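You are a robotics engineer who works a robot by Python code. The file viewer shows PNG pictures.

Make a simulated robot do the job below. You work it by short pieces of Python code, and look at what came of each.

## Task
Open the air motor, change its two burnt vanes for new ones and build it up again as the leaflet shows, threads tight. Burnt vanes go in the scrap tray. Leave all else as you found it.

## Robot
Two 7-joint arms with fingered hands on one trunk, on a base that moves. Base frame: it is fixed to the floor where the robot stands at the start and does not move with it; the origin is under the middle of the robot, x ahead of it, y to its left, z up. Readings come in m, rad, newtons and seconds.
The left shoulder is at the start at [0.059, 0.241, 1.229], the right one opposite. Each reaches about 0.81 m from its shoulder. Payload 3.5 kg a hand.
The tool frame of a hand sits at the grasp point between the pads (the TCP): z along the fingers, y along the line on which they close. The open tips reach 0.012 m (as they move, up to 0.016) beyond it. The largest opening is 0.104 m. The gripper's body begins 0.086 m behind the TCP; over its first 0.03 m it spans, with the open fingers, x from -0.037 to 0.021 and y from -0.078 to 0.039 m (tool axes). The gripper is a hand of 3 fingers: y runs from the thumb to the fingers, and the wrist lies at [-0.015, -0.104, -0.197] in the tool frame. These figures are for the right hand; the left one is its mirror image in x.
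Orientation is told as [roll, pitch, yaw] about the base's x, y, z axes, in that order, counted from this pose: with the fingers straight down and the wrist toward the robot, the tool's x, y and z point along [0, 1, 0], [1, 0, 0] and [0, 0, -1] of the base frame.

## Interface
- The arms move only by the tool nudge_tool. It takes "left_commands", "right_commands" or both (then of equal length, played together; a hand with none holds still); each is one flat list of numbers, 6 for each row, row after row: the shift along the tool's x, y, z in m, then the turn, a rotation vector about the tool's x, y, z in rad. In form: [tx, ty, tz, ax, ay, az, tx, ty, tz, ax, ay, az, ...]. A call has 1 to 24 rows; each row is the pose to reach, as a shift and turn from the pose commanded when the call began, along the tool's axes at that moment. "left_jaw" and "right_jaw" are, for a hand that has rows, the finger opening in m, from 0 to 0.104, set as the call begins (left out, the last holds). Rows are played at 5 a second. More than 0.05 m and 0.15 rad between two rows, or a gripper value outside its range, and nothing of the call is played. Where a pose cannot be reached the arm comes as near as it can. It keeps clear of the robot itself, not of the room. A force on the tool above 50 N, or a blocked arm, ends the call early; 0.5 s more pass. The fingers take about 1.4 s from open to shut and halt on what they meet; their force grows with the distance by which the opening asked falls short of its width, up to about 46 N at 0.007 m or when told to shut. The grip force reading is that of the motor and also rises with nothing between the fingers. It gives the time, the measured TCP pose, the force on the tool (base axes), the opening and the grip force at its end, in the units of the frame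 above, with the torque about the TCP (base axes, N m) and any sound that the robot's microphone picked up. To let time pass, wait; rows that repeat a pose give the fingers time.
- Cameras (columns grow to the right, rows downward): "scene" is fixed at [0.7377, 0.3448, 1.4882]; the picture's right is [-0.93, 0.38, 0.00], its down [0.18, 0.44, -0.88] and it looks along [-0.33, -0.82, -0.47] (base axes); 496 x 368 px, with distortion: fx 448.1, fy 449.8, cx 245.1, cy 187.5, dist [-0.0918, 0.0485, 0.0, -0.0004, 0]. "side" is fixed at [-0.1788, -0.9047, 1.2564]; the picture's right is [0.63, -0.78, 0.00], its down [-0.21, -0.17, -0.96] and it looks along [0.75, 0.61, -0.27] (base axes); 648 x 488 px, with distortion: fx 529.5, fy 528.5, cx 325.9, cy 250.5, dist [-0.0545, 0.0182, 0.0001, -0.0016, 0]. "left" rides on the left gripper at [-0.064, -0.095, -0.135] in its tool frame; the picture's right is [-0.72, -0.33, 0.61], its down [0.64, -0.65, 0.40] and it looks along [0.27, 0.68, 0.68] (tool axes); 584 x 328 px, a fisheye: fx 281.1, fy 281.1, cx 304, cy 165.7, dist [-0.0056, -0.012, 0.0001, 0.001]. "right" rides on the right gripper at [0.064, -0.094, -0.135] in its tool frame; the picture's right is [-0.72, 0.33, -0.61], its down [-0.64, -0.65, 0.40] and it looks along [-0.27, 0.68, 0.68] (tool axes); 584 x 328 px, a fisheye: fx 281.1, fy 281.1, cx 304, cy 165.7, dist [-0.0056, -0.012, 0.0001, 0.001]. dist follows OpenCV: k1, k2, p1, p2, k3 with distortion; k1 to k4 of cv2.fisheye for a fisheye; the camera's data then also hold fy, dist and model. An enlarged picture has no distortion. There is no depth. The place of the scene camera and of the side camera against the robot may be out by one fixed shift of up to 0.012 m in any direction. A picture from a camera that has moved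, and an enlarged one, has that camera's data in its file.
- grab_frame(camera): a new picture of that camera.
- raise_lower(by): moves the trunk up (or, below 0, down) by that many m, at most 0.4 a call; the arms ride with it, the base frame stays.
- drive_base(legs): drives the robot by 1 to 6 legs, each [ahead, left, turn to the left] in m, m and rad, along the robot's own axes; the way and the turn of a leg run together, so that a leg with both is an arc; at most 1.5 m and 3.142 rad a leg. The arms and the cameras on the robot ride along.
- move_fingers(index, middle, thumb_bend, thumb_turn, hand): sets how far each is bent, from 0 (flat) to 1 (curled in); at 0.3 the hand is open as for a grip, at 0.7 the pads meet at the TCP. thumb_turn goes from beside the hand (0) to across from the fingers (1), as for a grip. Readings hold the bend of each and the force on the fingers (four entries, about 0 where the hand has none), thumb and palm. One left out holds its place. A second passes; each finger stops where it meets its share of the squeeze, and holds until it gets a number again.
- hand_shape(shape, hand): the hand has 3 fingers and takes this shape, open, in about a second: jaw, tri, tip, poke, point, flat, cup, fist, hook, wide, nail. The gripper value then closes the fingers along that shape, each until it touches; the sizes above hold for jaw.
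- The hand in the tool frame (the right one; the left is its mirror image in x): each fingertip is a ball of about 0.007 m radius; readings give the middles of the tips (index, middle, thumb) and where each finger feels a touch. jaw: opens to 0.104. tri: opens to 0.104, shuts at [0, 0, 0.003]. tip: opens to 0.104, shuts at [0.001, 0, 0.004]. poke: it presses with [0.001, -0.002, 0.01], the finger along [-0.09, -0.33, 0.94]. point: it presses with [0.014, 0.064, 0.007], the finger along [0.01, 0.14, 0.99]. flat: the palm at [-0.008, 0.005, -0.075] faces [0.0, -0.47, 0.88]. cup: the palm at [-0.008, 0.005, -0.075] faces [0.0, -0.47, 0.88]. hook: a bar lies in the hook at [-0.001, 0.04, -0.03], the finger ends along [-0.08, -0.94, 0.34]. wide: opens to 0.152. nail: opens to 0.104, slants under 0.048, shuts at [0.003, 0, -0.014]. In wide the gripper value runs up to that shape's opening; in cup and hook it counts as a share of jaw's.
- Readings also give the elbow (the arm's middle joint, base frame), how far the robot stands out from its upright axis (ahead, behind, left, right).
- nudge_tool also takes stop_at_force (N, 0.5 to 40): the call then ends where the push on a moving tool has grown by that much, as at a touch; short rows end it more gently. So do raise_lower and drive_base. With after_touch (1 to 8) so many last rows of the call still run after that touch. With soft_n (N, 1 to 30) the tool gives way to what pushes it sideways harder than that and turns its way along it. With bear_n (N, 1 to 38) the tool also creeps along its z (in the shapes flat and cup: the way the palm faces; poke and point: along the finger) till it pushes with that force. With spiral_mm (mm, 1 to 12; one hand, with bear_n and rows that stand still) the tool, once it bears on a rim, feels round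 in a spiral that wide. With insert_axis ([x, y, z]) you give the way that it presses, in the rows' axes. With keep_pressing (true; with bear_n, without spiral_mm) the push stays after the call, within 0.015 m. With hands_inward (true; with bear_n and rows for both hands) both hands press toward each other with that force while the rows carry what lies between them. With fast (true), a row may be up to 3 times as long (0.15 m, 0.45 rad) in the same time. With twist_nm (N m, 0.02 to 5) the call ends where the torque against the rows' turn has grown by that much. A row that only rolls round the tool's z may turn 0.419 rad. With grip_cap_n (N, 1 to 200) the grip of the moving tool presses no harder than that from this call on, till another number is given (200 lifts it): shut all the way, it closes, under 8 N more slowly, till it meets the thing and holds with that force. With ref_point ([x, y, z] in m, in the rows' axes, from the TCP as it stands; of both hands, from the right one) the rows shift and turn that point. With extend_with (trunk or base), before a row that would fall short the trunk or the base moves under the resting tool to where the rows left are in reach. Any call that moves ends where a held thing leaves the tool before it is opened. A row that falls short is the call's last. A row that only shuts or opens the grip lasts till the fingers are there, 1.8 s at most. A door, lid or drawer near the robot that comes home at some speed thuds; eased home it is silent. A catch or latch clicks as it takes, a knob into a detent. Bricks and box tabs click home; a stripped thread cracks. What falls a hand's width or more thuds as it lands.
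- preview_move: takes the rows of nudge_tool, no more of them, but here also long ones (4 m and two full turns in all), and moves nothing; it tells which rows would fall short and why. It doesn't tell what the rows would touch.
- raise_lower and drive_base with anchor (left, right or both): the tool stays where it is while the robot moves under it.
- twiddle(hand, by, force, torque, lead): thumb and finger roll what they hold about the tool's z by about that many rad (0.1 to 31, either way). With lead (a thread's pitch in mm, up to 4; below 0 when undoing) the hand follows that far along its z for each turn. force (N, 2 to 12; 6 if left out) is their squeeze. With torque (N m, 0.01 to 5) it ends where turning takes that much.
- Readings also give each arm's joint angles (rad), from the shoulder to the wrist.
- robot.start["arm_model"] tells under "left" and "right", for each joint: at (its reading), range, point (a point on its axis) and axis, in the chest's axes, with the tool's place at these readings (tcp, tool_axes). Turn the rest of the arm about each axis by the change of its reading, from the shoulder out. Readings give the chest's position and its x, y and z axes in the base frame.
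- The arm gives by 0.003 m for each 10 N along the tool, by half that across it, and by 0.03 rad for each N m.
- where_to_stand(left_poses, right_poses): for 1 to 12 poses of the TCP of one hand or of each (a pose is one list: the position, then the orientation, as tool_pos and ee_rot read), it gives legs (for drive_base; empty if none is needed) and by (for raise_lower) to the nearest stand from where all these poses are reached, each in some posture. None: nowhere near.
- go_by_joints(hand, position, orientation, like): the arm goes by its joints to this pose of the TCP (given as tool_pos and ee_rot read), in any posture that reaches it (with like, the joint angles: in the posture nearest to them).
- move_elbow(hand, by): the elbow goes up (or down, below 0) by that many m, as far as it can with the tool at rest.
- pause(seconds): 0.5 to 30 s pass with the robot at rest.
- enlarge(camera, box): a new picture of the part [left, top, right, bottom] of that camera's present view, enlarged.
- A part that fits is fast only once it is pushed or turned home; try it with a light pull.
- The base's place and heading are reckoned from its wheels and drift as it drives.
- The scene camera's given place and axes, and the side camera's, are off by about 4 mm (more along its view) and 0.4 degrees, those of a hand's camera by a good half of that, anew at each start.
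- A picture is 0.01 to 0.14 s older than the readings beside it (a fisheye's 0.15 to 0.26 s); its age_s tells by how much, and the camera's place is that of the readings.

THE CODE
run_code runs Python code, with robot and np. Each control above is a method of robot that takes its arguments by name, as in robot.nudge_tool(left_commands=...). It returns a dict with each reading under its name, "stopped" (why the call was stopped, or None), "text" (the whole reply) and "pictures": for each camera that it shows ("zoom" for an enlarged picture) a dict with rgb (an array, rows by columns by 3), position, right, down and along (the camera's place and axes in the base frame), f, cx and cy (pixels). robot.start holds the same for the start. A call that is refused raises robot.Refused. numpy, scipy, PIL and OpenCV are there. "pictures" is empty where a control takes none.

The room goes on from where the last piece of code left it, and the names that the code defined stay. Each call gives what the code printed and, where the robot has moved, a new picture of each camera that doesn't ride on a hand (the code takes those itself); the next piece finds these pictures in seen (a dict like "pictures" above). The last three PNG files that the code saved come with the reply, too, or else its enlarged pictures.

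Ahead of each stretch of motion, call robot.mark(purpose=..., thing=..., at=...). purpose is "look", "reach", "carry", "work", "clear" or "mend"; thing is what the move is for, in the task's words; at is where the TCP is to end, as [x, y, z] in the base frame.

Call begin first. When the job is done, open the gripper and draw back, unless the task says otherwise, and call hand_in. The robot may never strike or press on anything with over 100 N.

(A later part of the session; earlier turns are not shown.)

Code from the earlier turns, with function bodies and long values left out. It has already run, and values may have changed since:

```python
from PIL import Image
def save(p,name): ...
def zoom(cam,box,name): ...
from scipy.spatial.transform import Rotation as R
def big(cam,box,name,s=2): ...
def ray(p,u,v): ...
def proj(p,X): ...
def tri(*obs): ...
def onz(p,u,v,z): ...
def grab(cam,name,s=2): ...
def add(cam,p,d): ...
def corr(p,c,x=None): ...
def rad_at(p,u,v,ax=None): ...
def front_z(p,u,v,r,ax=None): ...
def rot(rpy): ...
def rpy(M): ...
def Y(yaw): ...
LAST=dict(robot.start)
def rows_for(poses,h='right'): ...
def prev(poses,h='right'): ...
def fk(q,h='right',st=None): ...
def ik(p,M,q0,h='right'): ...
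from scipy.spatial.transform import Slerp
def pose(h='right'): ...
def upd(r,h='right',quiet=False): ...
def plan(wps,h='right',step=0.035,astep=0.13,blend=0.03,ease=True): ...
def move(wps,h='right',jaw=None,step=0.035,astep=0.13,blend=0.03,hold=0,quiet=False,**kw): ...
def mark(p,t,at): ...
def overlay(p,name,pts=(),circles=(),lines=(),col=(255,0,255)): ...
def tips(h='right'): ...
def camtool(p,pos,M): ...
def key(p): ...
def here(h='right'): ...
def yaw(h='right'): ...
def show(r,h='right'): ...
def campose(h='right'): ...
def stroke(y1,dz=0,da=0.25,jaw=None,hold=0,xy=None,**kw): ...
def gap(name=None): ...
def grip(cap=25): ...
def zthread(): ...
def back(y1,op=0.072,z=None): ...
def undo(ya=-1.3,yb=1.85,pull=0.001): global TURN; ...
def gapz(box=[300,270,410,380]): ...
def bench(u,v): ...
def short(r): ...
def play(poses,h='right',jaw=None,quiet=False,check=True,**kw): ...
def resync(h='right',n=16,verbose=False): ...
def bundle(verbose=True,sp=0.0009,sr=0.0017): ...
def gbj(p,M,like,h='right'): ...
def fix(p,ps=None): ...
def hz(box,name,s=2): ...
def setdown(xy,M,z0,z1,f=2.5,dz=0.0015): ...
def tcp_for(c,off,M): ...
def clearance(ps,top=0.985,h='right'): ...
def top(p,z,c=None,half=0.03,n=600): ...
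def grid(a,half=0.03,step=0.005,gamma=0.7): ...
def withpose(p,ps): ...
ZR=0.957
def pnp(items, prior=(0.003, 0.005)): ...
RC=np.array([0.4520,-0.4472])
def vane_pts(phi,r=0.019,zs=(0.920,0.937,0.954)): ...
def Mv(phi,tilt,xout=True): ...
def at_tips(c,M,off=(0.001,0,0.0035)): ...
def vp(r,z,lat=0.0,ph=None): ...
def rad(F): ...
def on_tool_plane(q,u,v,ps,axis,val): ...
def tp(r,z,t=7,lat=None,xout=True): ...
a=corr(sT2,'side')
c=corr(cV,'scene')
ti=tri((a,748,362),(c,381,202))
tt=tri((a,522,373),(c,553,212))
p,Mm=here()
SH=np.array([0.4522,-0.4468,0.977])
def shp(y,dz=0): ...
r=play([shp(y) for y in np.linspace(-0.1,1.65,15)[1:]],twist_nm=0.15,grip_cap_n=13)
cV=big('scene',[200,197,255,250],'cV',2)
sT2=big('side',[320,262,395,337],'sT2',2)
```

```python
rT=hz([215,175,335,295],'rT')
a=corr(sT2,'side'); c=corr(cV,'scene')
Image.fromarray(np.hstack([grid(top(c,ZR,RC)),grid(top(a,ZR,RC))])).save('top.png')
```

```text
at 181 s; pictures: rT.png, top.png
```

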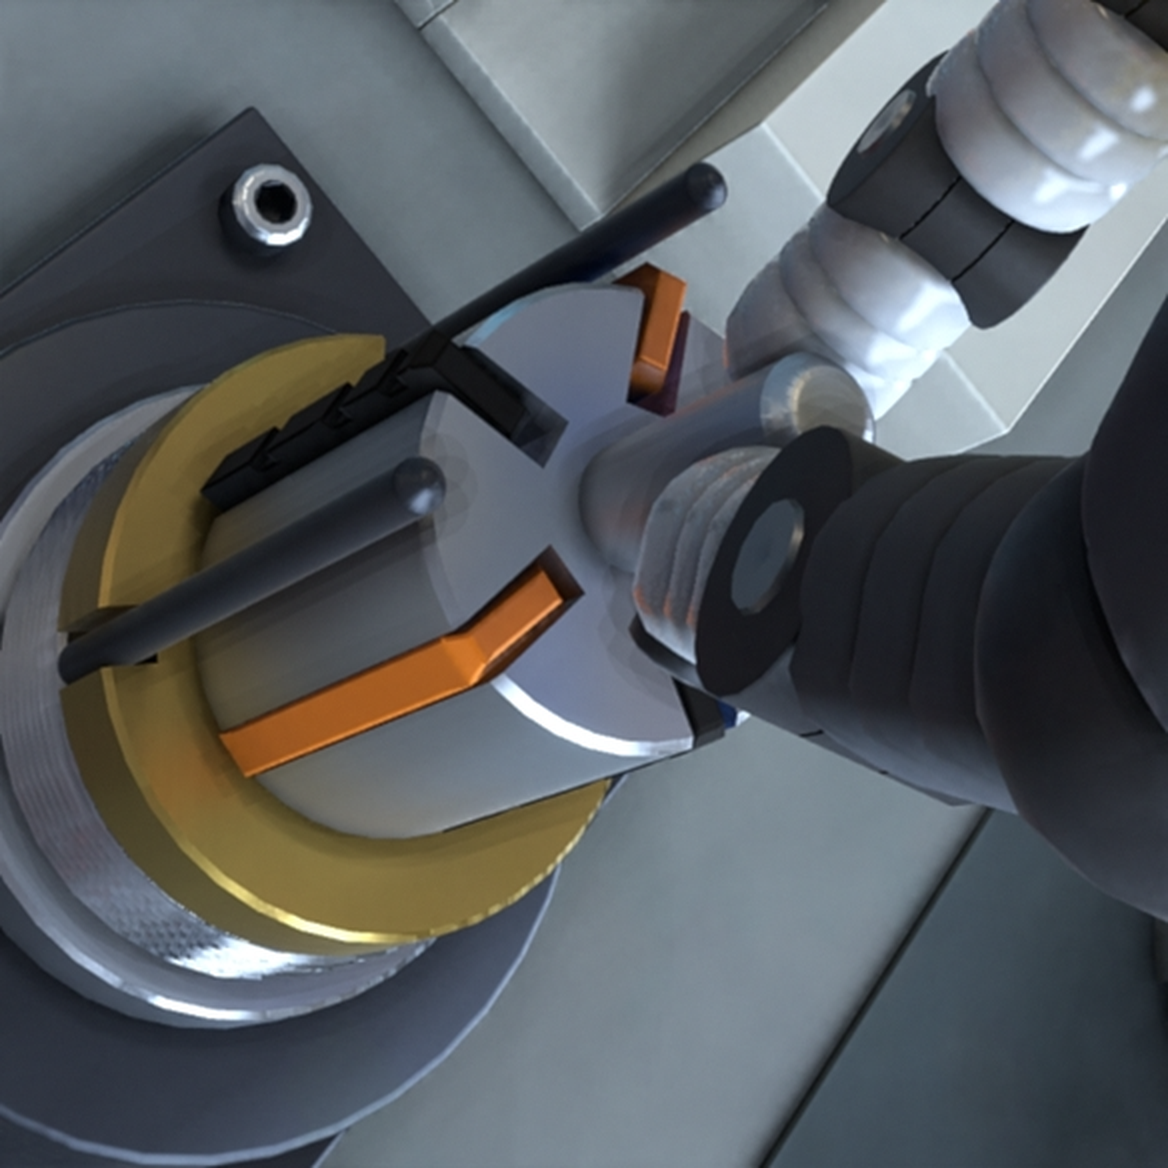

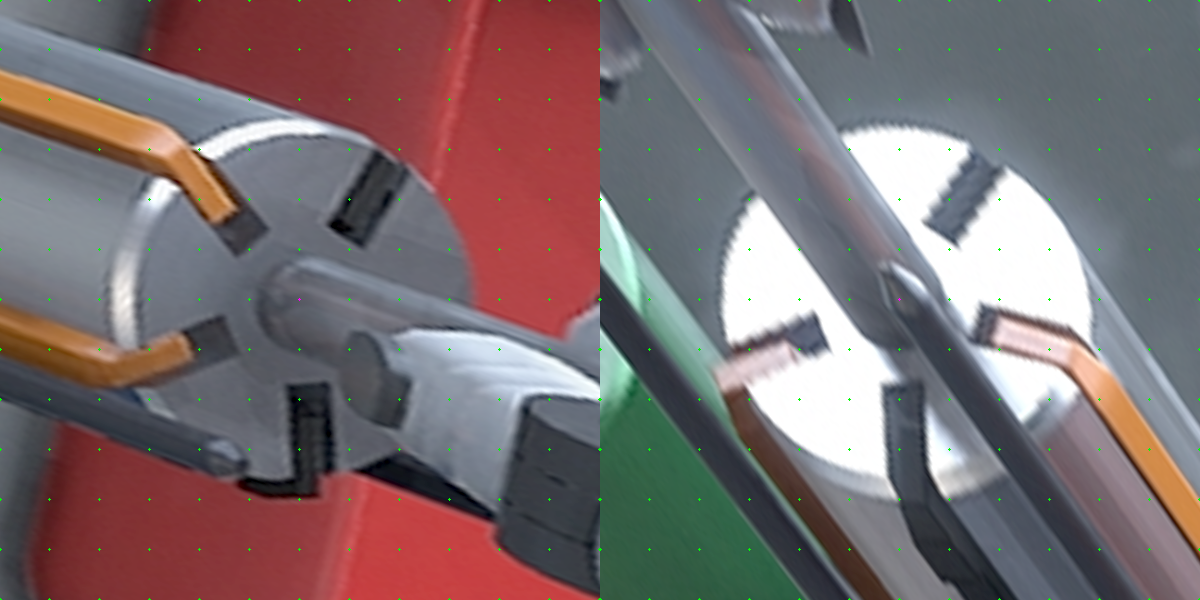

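```python
r=play([shp(y) for y in (1.57,1.48,1.40,1.38)],twist_nm=0.2)
cV=big('scene',[200,197,255,250],'cV',2)
sT2=big('side',[320,262,395,337],'sT2',2)
rT=hz([215,175,335,295],'rT')
Image.fromarray(np.hstack([grid(top(corr(cV,'scene'),ZR,RC)),grid(top(corr(sT2,'side'),ZR,RC))])).save('top.png')
```

```text
t 182.3 stop None | pos [0.4534, -0.4472, 0.9808] rot [0.004, -0.008, 1.382] F [0.5, -0.8, 0.3] T [-0.02, 0.0, 0.06] w 0.006 g 5.4 ff [3.9, 0.1, 0.1, 0.0, 4.2, 0.1]
    {'right_touch': [[0.0007, 0.0034, 0.0038], None, [0.0012, -0.0068, 0.0013]]}
at 182 s; pictures: scene, side, sT2.png, rT.png, top.png
```

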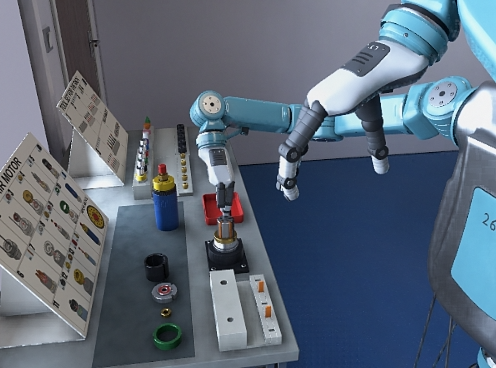

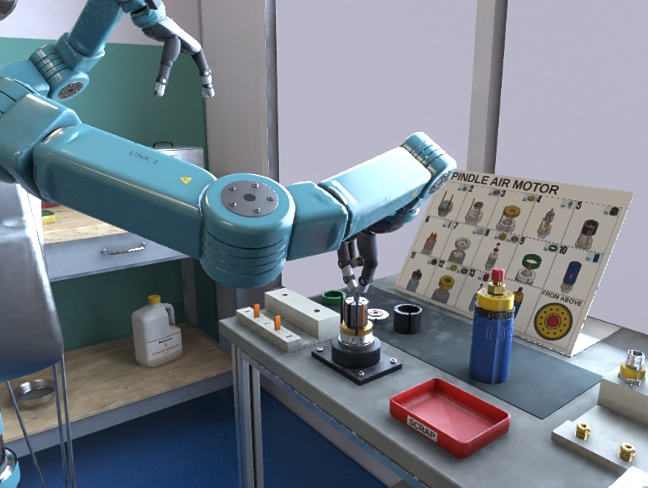

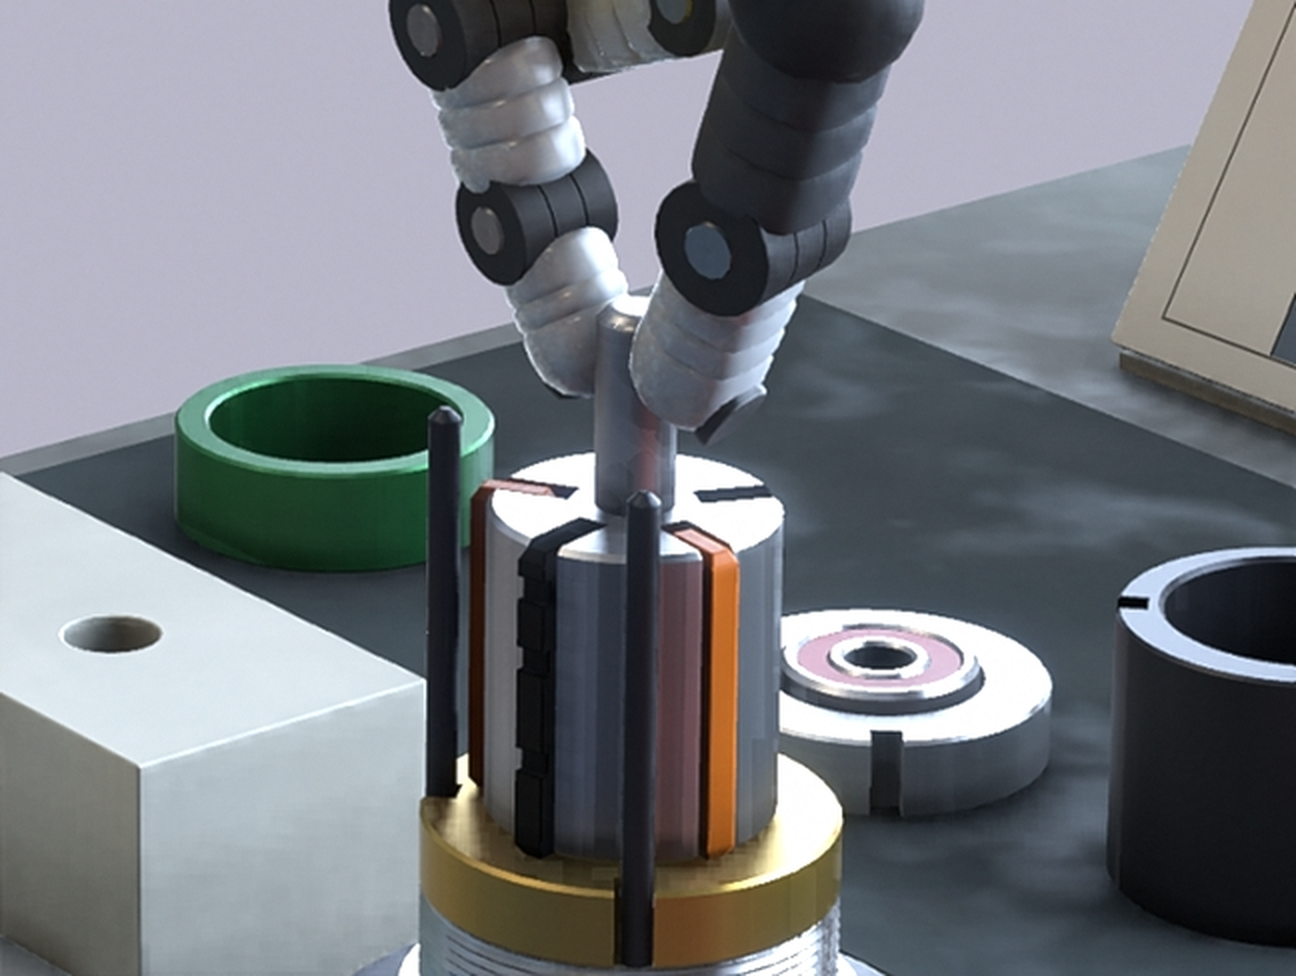

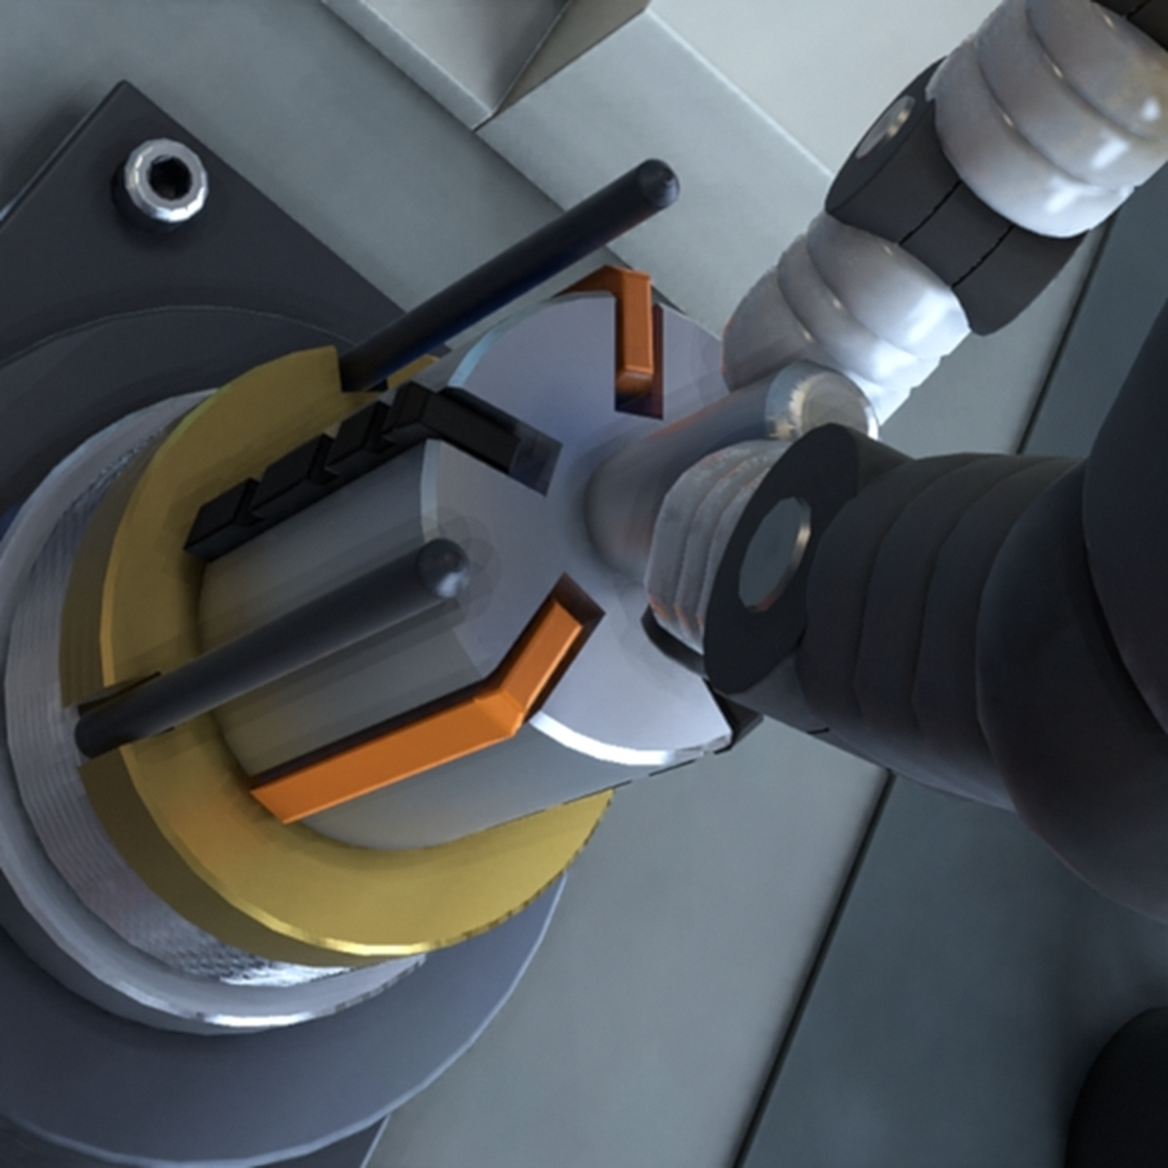

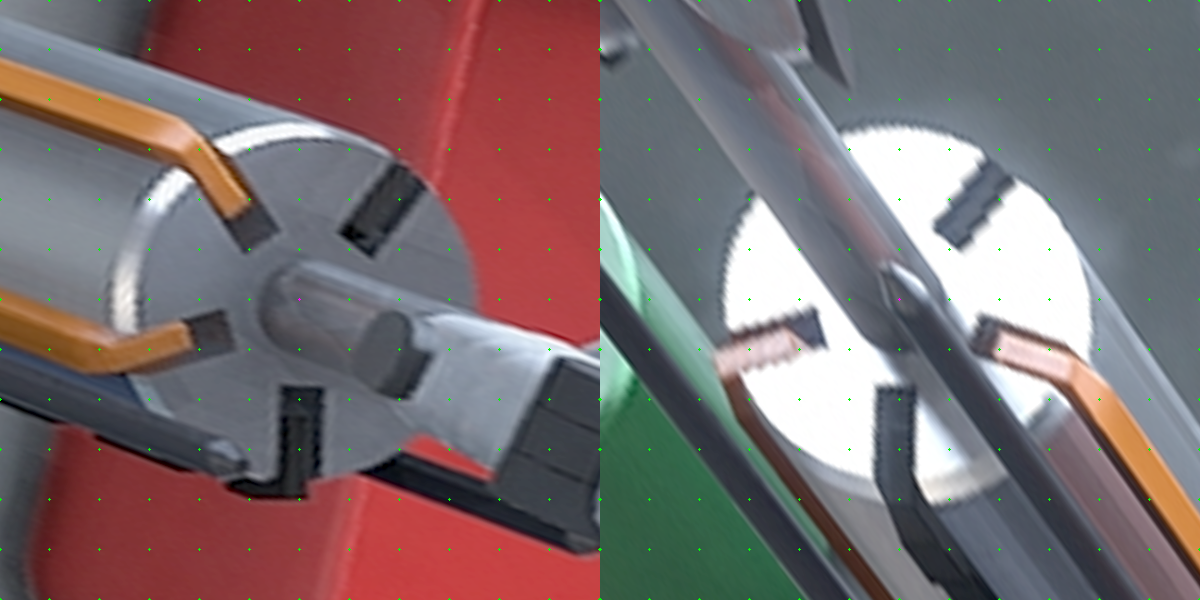

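```python
print(LAST.keys())
print(LAST['text'])
a=big('side',[320,262,395,337],'a'); b=big('scene',[200,197,255,250],'b')
r=robot.grab_frame(camera='right'); Image.fromarray(r['pictures']['right']['rgb']).resize((1168,656),Image.LANCZOS).save('c.png')
```

```text
dict_keys(['stopped', 'text', 't', 'left_tool_pos', 'left_ee_rot', 'left_contact_force', 'left_ft_torque', 'left_grip_width', 'left_grasp_force', 'left_shape', 'left_bend', 'left_finger forces', 'left_fingertips', 'left_joint angles', 'left_elbow', 'right_tool_pos', 'right_ee_rot', 'right_contact_force', 'right_ft_torque', 'right_grip_width', 'right_grasp_force', 'right_shape', 'right_bend', 'right_finger forces', 'right_fingertips', 'right_joint angles', 'right_elbow', 'trunk travel left (down, up)', 'robot x, y, heading', 'stands out', 'chest position', 'chest axes', 'pictures', 'arm_model', "right joints allow a turn about the tool's z of", 'left_mean force', 'right_mean force', 'right_touch', 'stopped in row 7 (right hand)', 'right hand out of reach, approached as far as the arm can', 'stopped in row 4 (right hand)', 'stopped in row 6 (right hand)', 'stopped in row 8 (right hand)', 'fingers rolled', 'strokes'])
t: 182.3
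left_tool_pos: [0.4822, -0.0017, 1.28]
left_ee_rot: [-0.001, 0.001, -0.001]
left_contact_force: [0.1, -0.8, 0.7]
left_ft_torque: [-0.01, -0.03, 0.01]
left_grip_width: 0.1037
left_grasp_force: 0.1
left_shape: jaw
left_bend: [0.3, 0.3, 0.3, 0.97]
left_finger forces: [0.1, 0.1, 0.1, 0.0, 0.1, 0.1]
left_fingertips: [[-0.0057, 0.0583, 0.0025], [0.011, 0.0591, 0.0045], [0.0007, -0.059, 0.0016]]
left_joint angles: [1.943, 0.089, -1.026, 1.499, 1.11, -2.011, 1.199]
left_elbow: [0.3488, 0.2398, 1.3226]
right_tool_pos: [0.4534, -0.4472, 0.9808]
right_ee_rot: [0.004, -0.008, 1.382]
right_contact_force: [0.5, -0.8, 0.3]
right_ft_torque: [-0.02, 0.0, 0.06]
right_grip_width: 0.006
right_grasp_force: 5.4
right_shape: tip
right_bend: [0.69, 1.0, 0.67, 1.0]
right_finger forces: [3.9, 0.1, 0.1, 0.0, 4.2, 0.1]
right_fingertips: [[0.0025, 0.0067, 0.0042], [-0.0088, -0.0019, -0.0589], [-0.0001, -0.0099, 0.0014]]
right_touch: [[0.0007, 0.0034, 0.0038], -, [0.0012, -0.0068, 0.0013]]
right_joint angles: [0.812, 1.079, -0.393, 1.262, 1.751, -1.691, -1.365]
right_elbow: [0.1771, -0.4978, 1.1272]
right joints allow a turn about the tool's z of: [4.014, -1.745]
trunk travel left (down, up): [-0.324, 0.43]
robot x, y, heading: [-0.0018, -0.0007, 0.003]
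stands out: [0.557, 0.24, 0.311, 0.604]
chest position: [0.0388, -0.0, 1.2309]
chest axes: [[0.9941, 0.0, -0.1083], [0.0, 1.0, 0.0], [0.1083, 0.0, 0.9941]]
at 182 s; pictures: a.png, b.png, c.png
```

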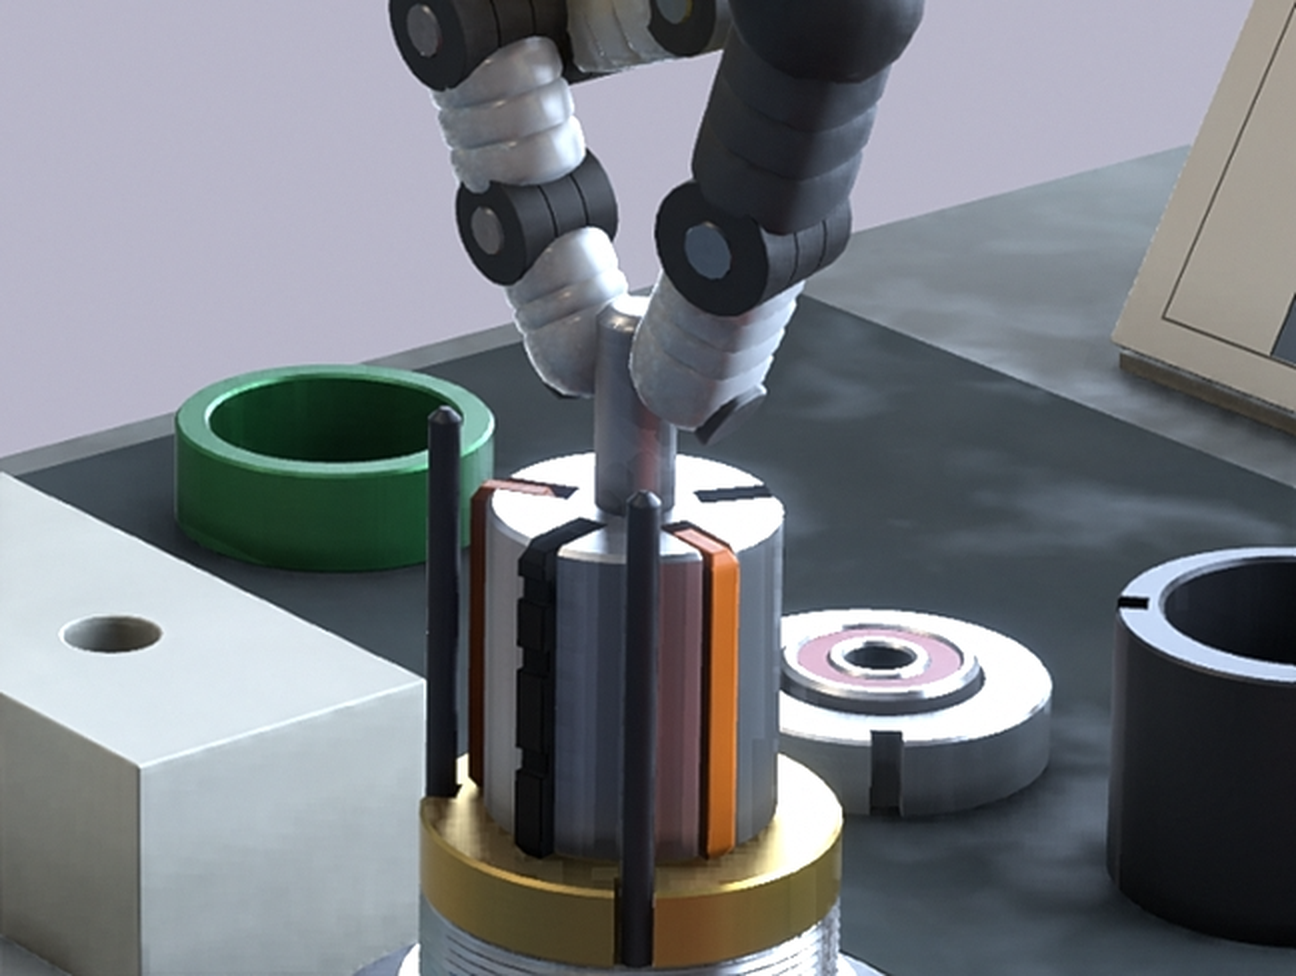

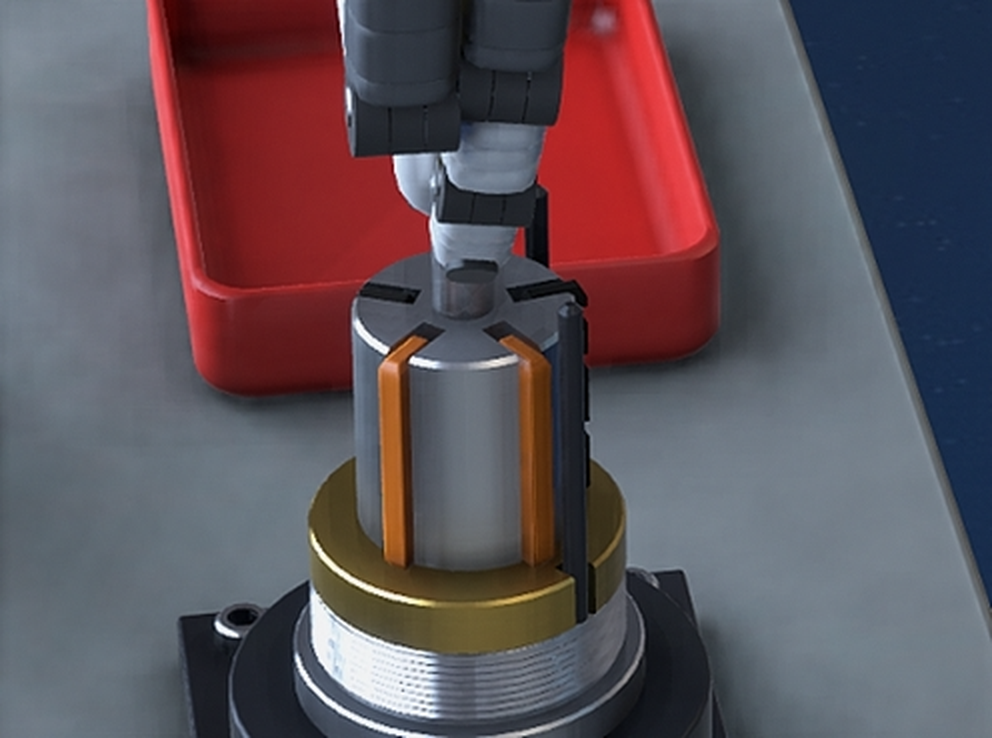

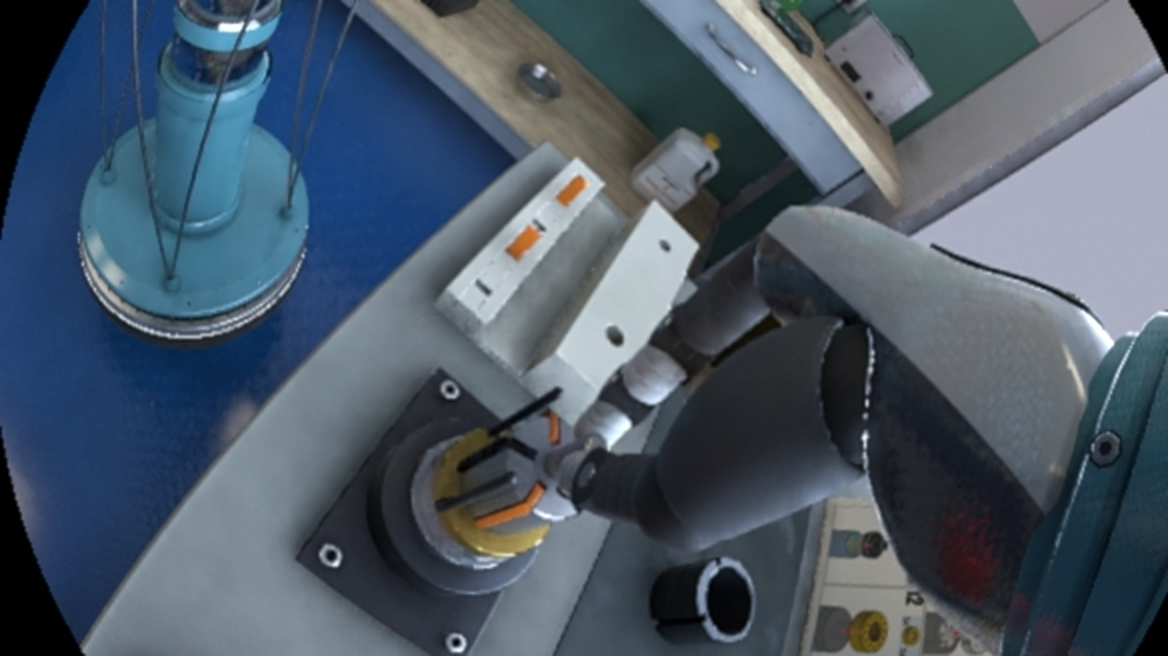

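```python
def vlines(az,out,zt=0.9565,zb=0.917,c=None):
    a=np.radians(az); L=[]
    for lat in (-0.0019,0.0019):
        L.append([vp(0.018+out,zb+0.002,lat,a),vp(0.018+out,zt-0.0025,lat,a),vp(0.0155+out,zt,lat,a),vp(0.009+out,zt,lat,a)])
    return L
def look(vs=(),pts=(),sb=[320,262,395,337],cb=[200,197,255,250]):
    a=corr(big('side',sb,'a'),'side'); b=corr(big('scene',cb,'b'),'scene')
    L=sum([vlines(*v) for v in vs],[])
    overlay(a,'a',pts=pts,lines=L); overlay(b,'b',pts=pts,lines=L); return a,b
mark('work','rotor shaft: turn burnt vane midway between the pins',shp(0.98)[0])
r=play([shp(y) for y in (1.28,1.18,1.08,0.98,0.98)])
a,b=look([(169,0.0023)])
```

```text
t 183.8 stop None | pos [0.4529, -0.4453, 0.9817] rot [0.006, 0.0, 0.978] F [1.7, -0.8, 1.2] T [0.0, -0.02, -0.01] w 0.0032 g 12.8 ff [7.1, 0.1, 0.0, 0.0, 7.1, 0.1]
    {'right_touch': [[0.001, 0.0032, 0.0032], None, [0.0004, -0.0058, 0.0018]]}
at 184 s; pictures: scene, side, a.png, b.png
```

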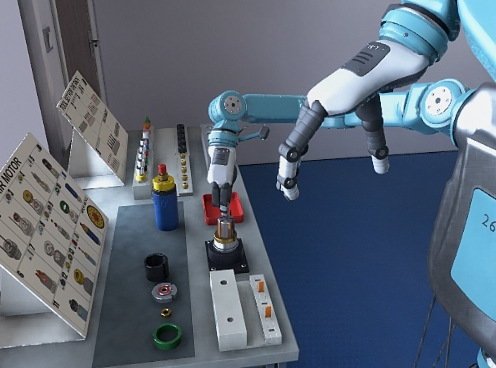

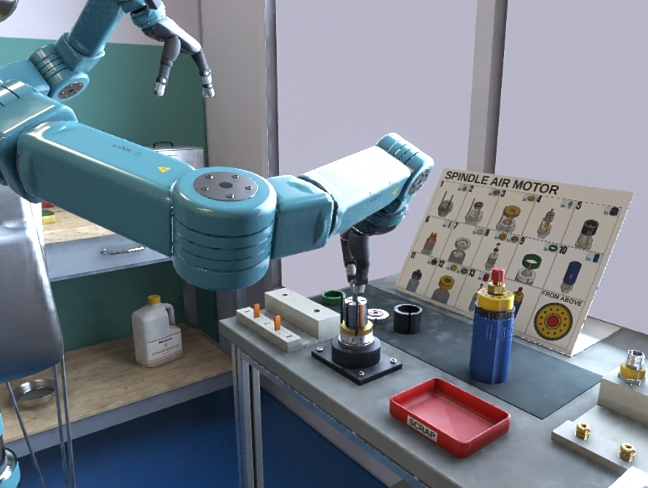

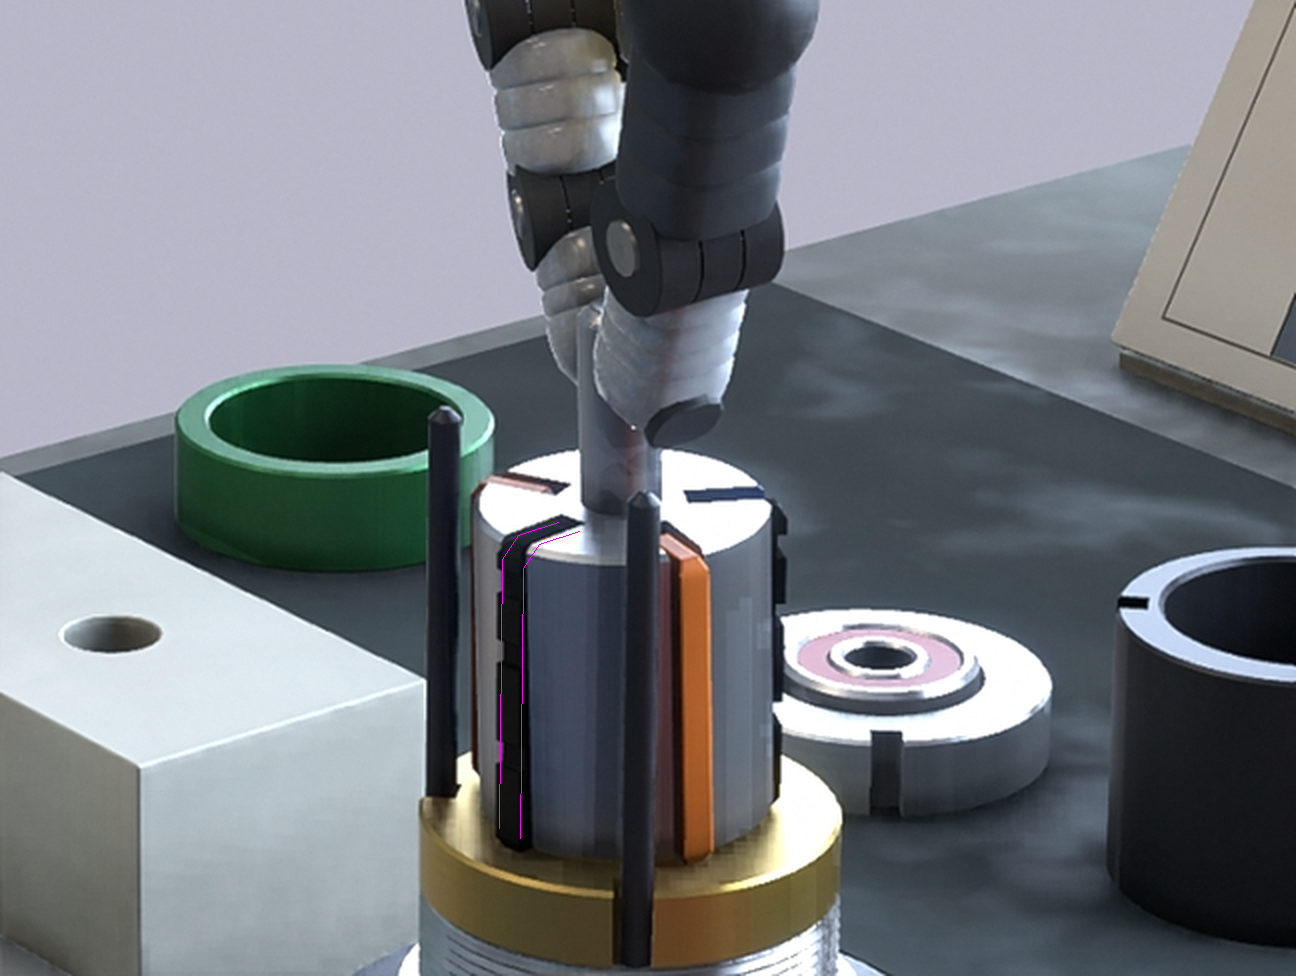

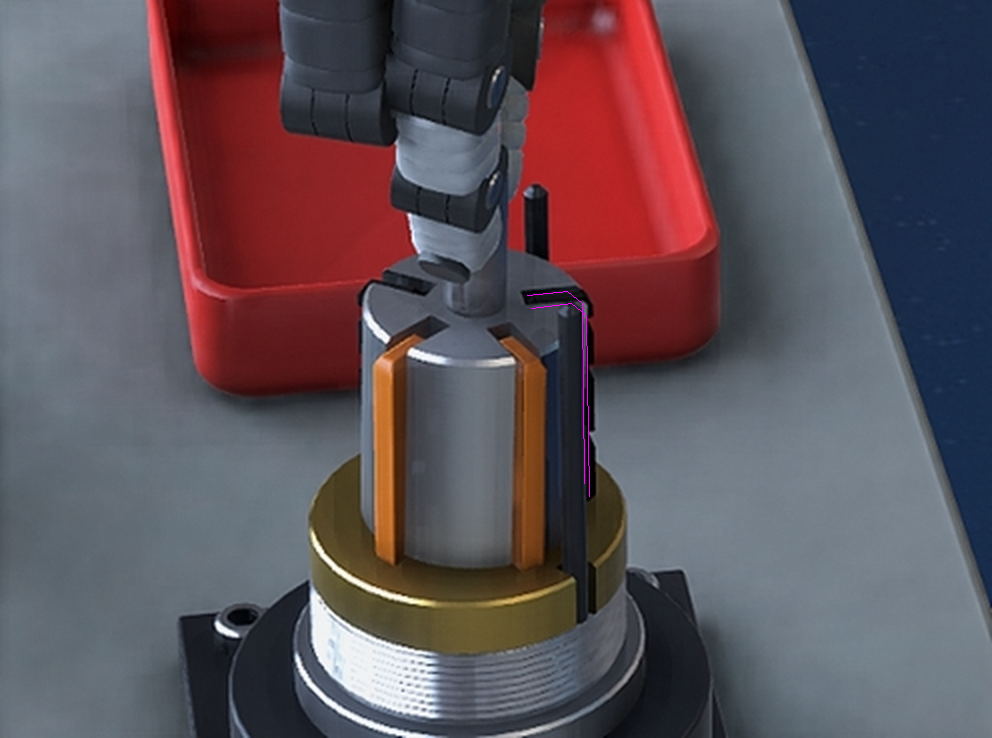

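```python
phi=np.radians(169); LAT=0.0
mark('reach','burnt vane 1',tp(0.022,0.952,15)[0])
p0,M0=here()
r=play([(p0,M0),(p0+[0,0,0.001],M0)]+[ (lambda M,rr,z:(at_tips(vp(rr,z),M),M))(Slerp([0,1],R.from_matrix([M0,tp(0.03,0.97,15)[1]]))(s).as_matrix(),rr,z) for s,rr,z in ((0.1,0.004,0.980),(0.35,0.012,0.981),(0.6,0.021,0.981),(0.85,0.028,0.979),(1,0.031,0.977))],jaw=0.018)
r=play([tp(0.031,0.976,15),tp(0.031,0.971,15),tp(0.031,0.963,15),tp(0.030,0.956,15),tp(0.029,0.952,15),tp(0.029,0.952,15)],jaw=0.007,grip_cap_n=1)
print(tips(), LAST['right_fingertips'])
a,b=look([(169,0.0023)],pts=tips()[[0,2]])
```

```text
t 186.6 stop None | pos [0.4221, -0.4416, 0.9813] rot [-0.26, 0.002, 1.378] F [0.1, 0.0, -0.7] T [-0.01, 0.01, -0.04] w 0.0168 g 0.0 ff [0.0, 0.0, 0.1, 0.0, 0.0, 0.0]
t 188.1 stop None | pos [0.4241, -0.4431, 0.9553] rot [-0.26, 0.0, 1.378] F [0.4, 0.6, -0.3] T [-0.01, 0.01, 0.01] w 0.0084 g 0.1 ff [0.0, 0.1, 0.0, 0.0, 0.1, 0.0]
[[ 0.4255 -0.4334  0.9499]
 [ 0.4195 -0.4468  1.0038]
 [ 0.4223 -0.4556  0.9517]] [[0.0019, 0.0098, 0.0051], [-0.0088, -0.0045, -0.0478], [0.0003, -0.0126, 0.0036]]
at 188 s; pictures: scene, side, a.png, b.png
```

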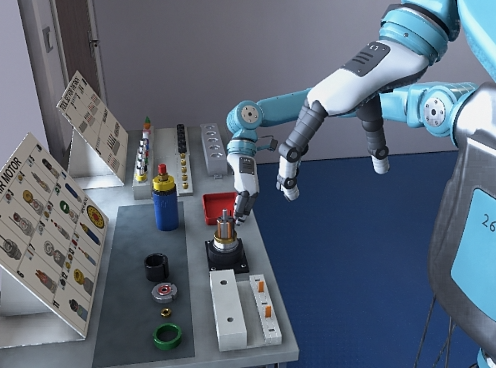

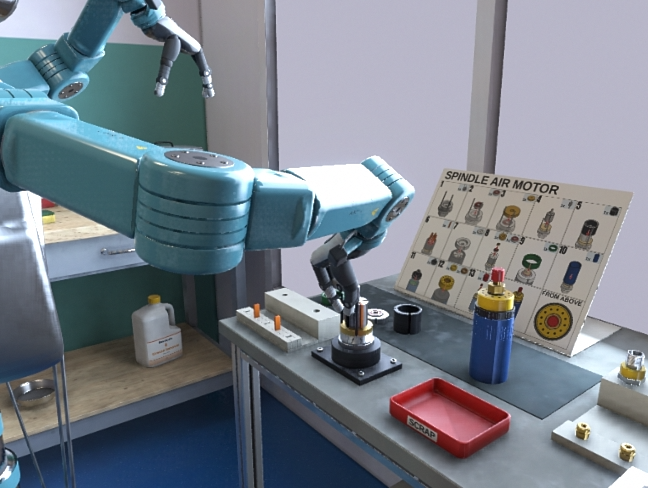

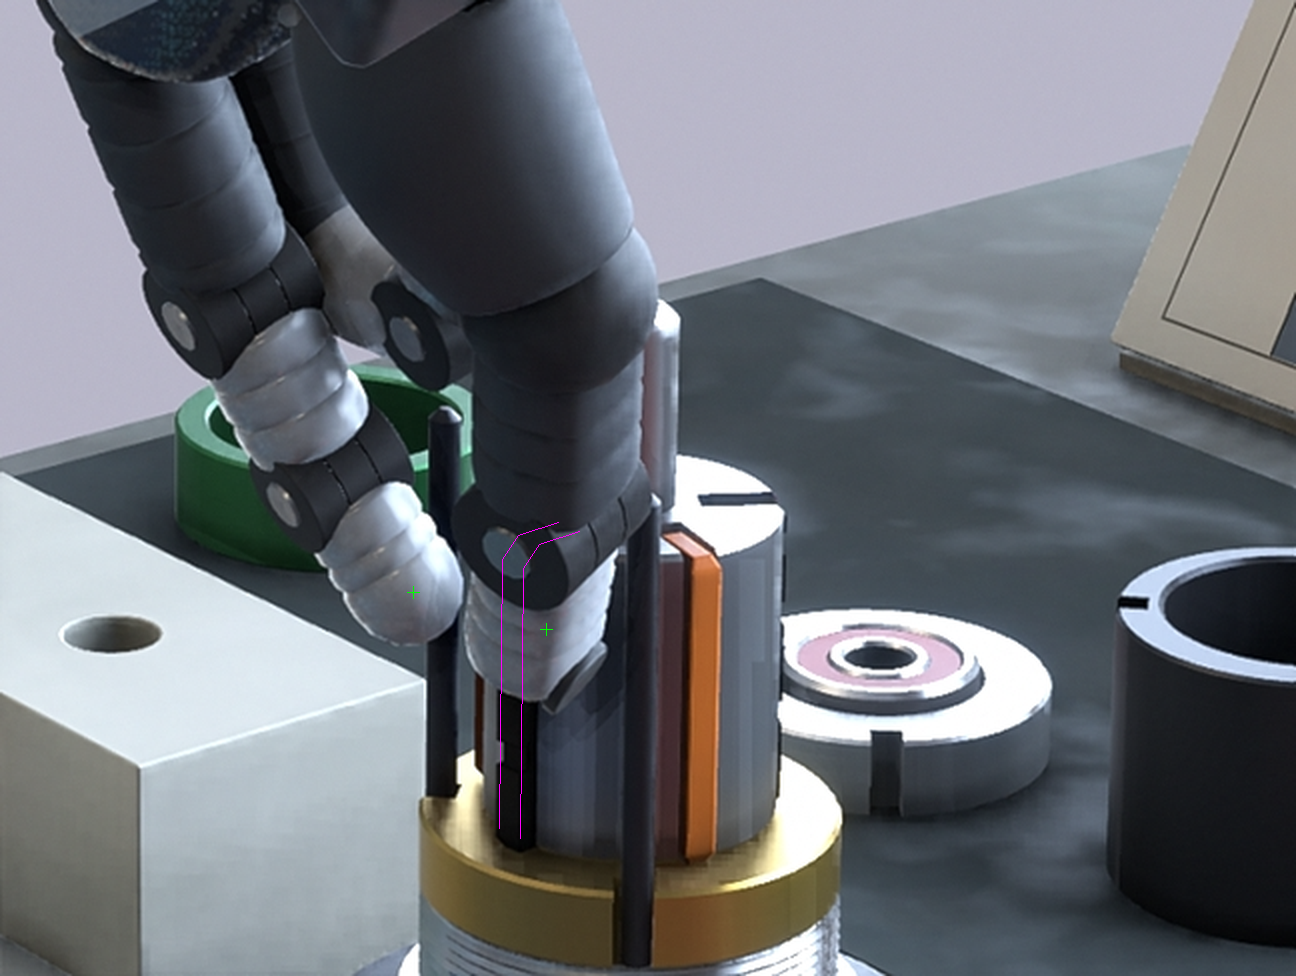

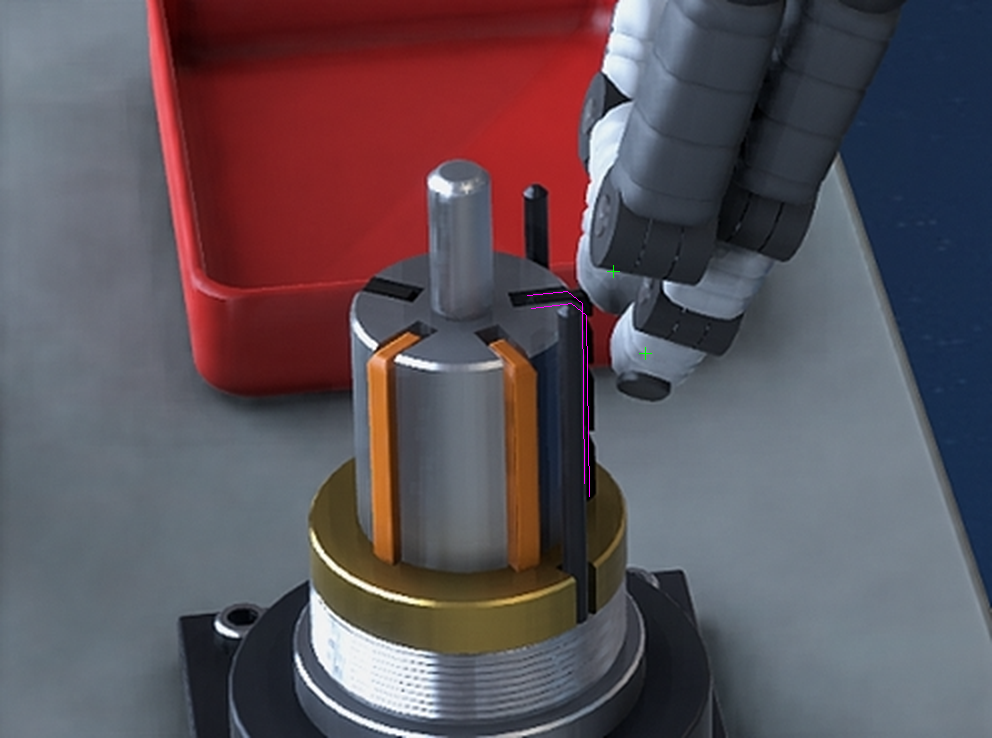

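```python
LAT=-0.0012
r=play([tp(0.027,0.952,15),tp(0.025,0.952,15),tp(0.0235,0.952,15),tp(0.0225,0.952,15),tp(0.0225,0.952,15)],stop_at_force=2.5)
print(tips(), LAST['right_fingertips'])
a,b=look([(169.5,0.0033)],pts=tips()[[0,2]])
c=hz([200,170,340,290],'c')
```

```text
t 189.5 stop None | pos [0.4312, -0.4417, 0.9562] rot [-0.255, 0.001, 1.375] F [-2.1, -0.2, -0.6] T [-0.01, 0.02, -0.03] w 0.0083 g 0.0 ff [0.0, 0.1, 0.0, 0.0, 1.7, 0.0]
    {'right_touch': [None, None, [-0.0047, -0.0175, 0.005]]}
[[ 0.4326 -0.432   0.9508]
 [ 0.4284 -0.4448  1.0046]
 [ 0.4286 -0.4536  0.9525]] [[0.0019, 0.0098, 0.0051], [-0.0101, -0.0036, -0.0474], [0.0011, -0.0122, 0.0035]]
at 190 s; pictures: scene, side, a.png, b.png, c.png
```

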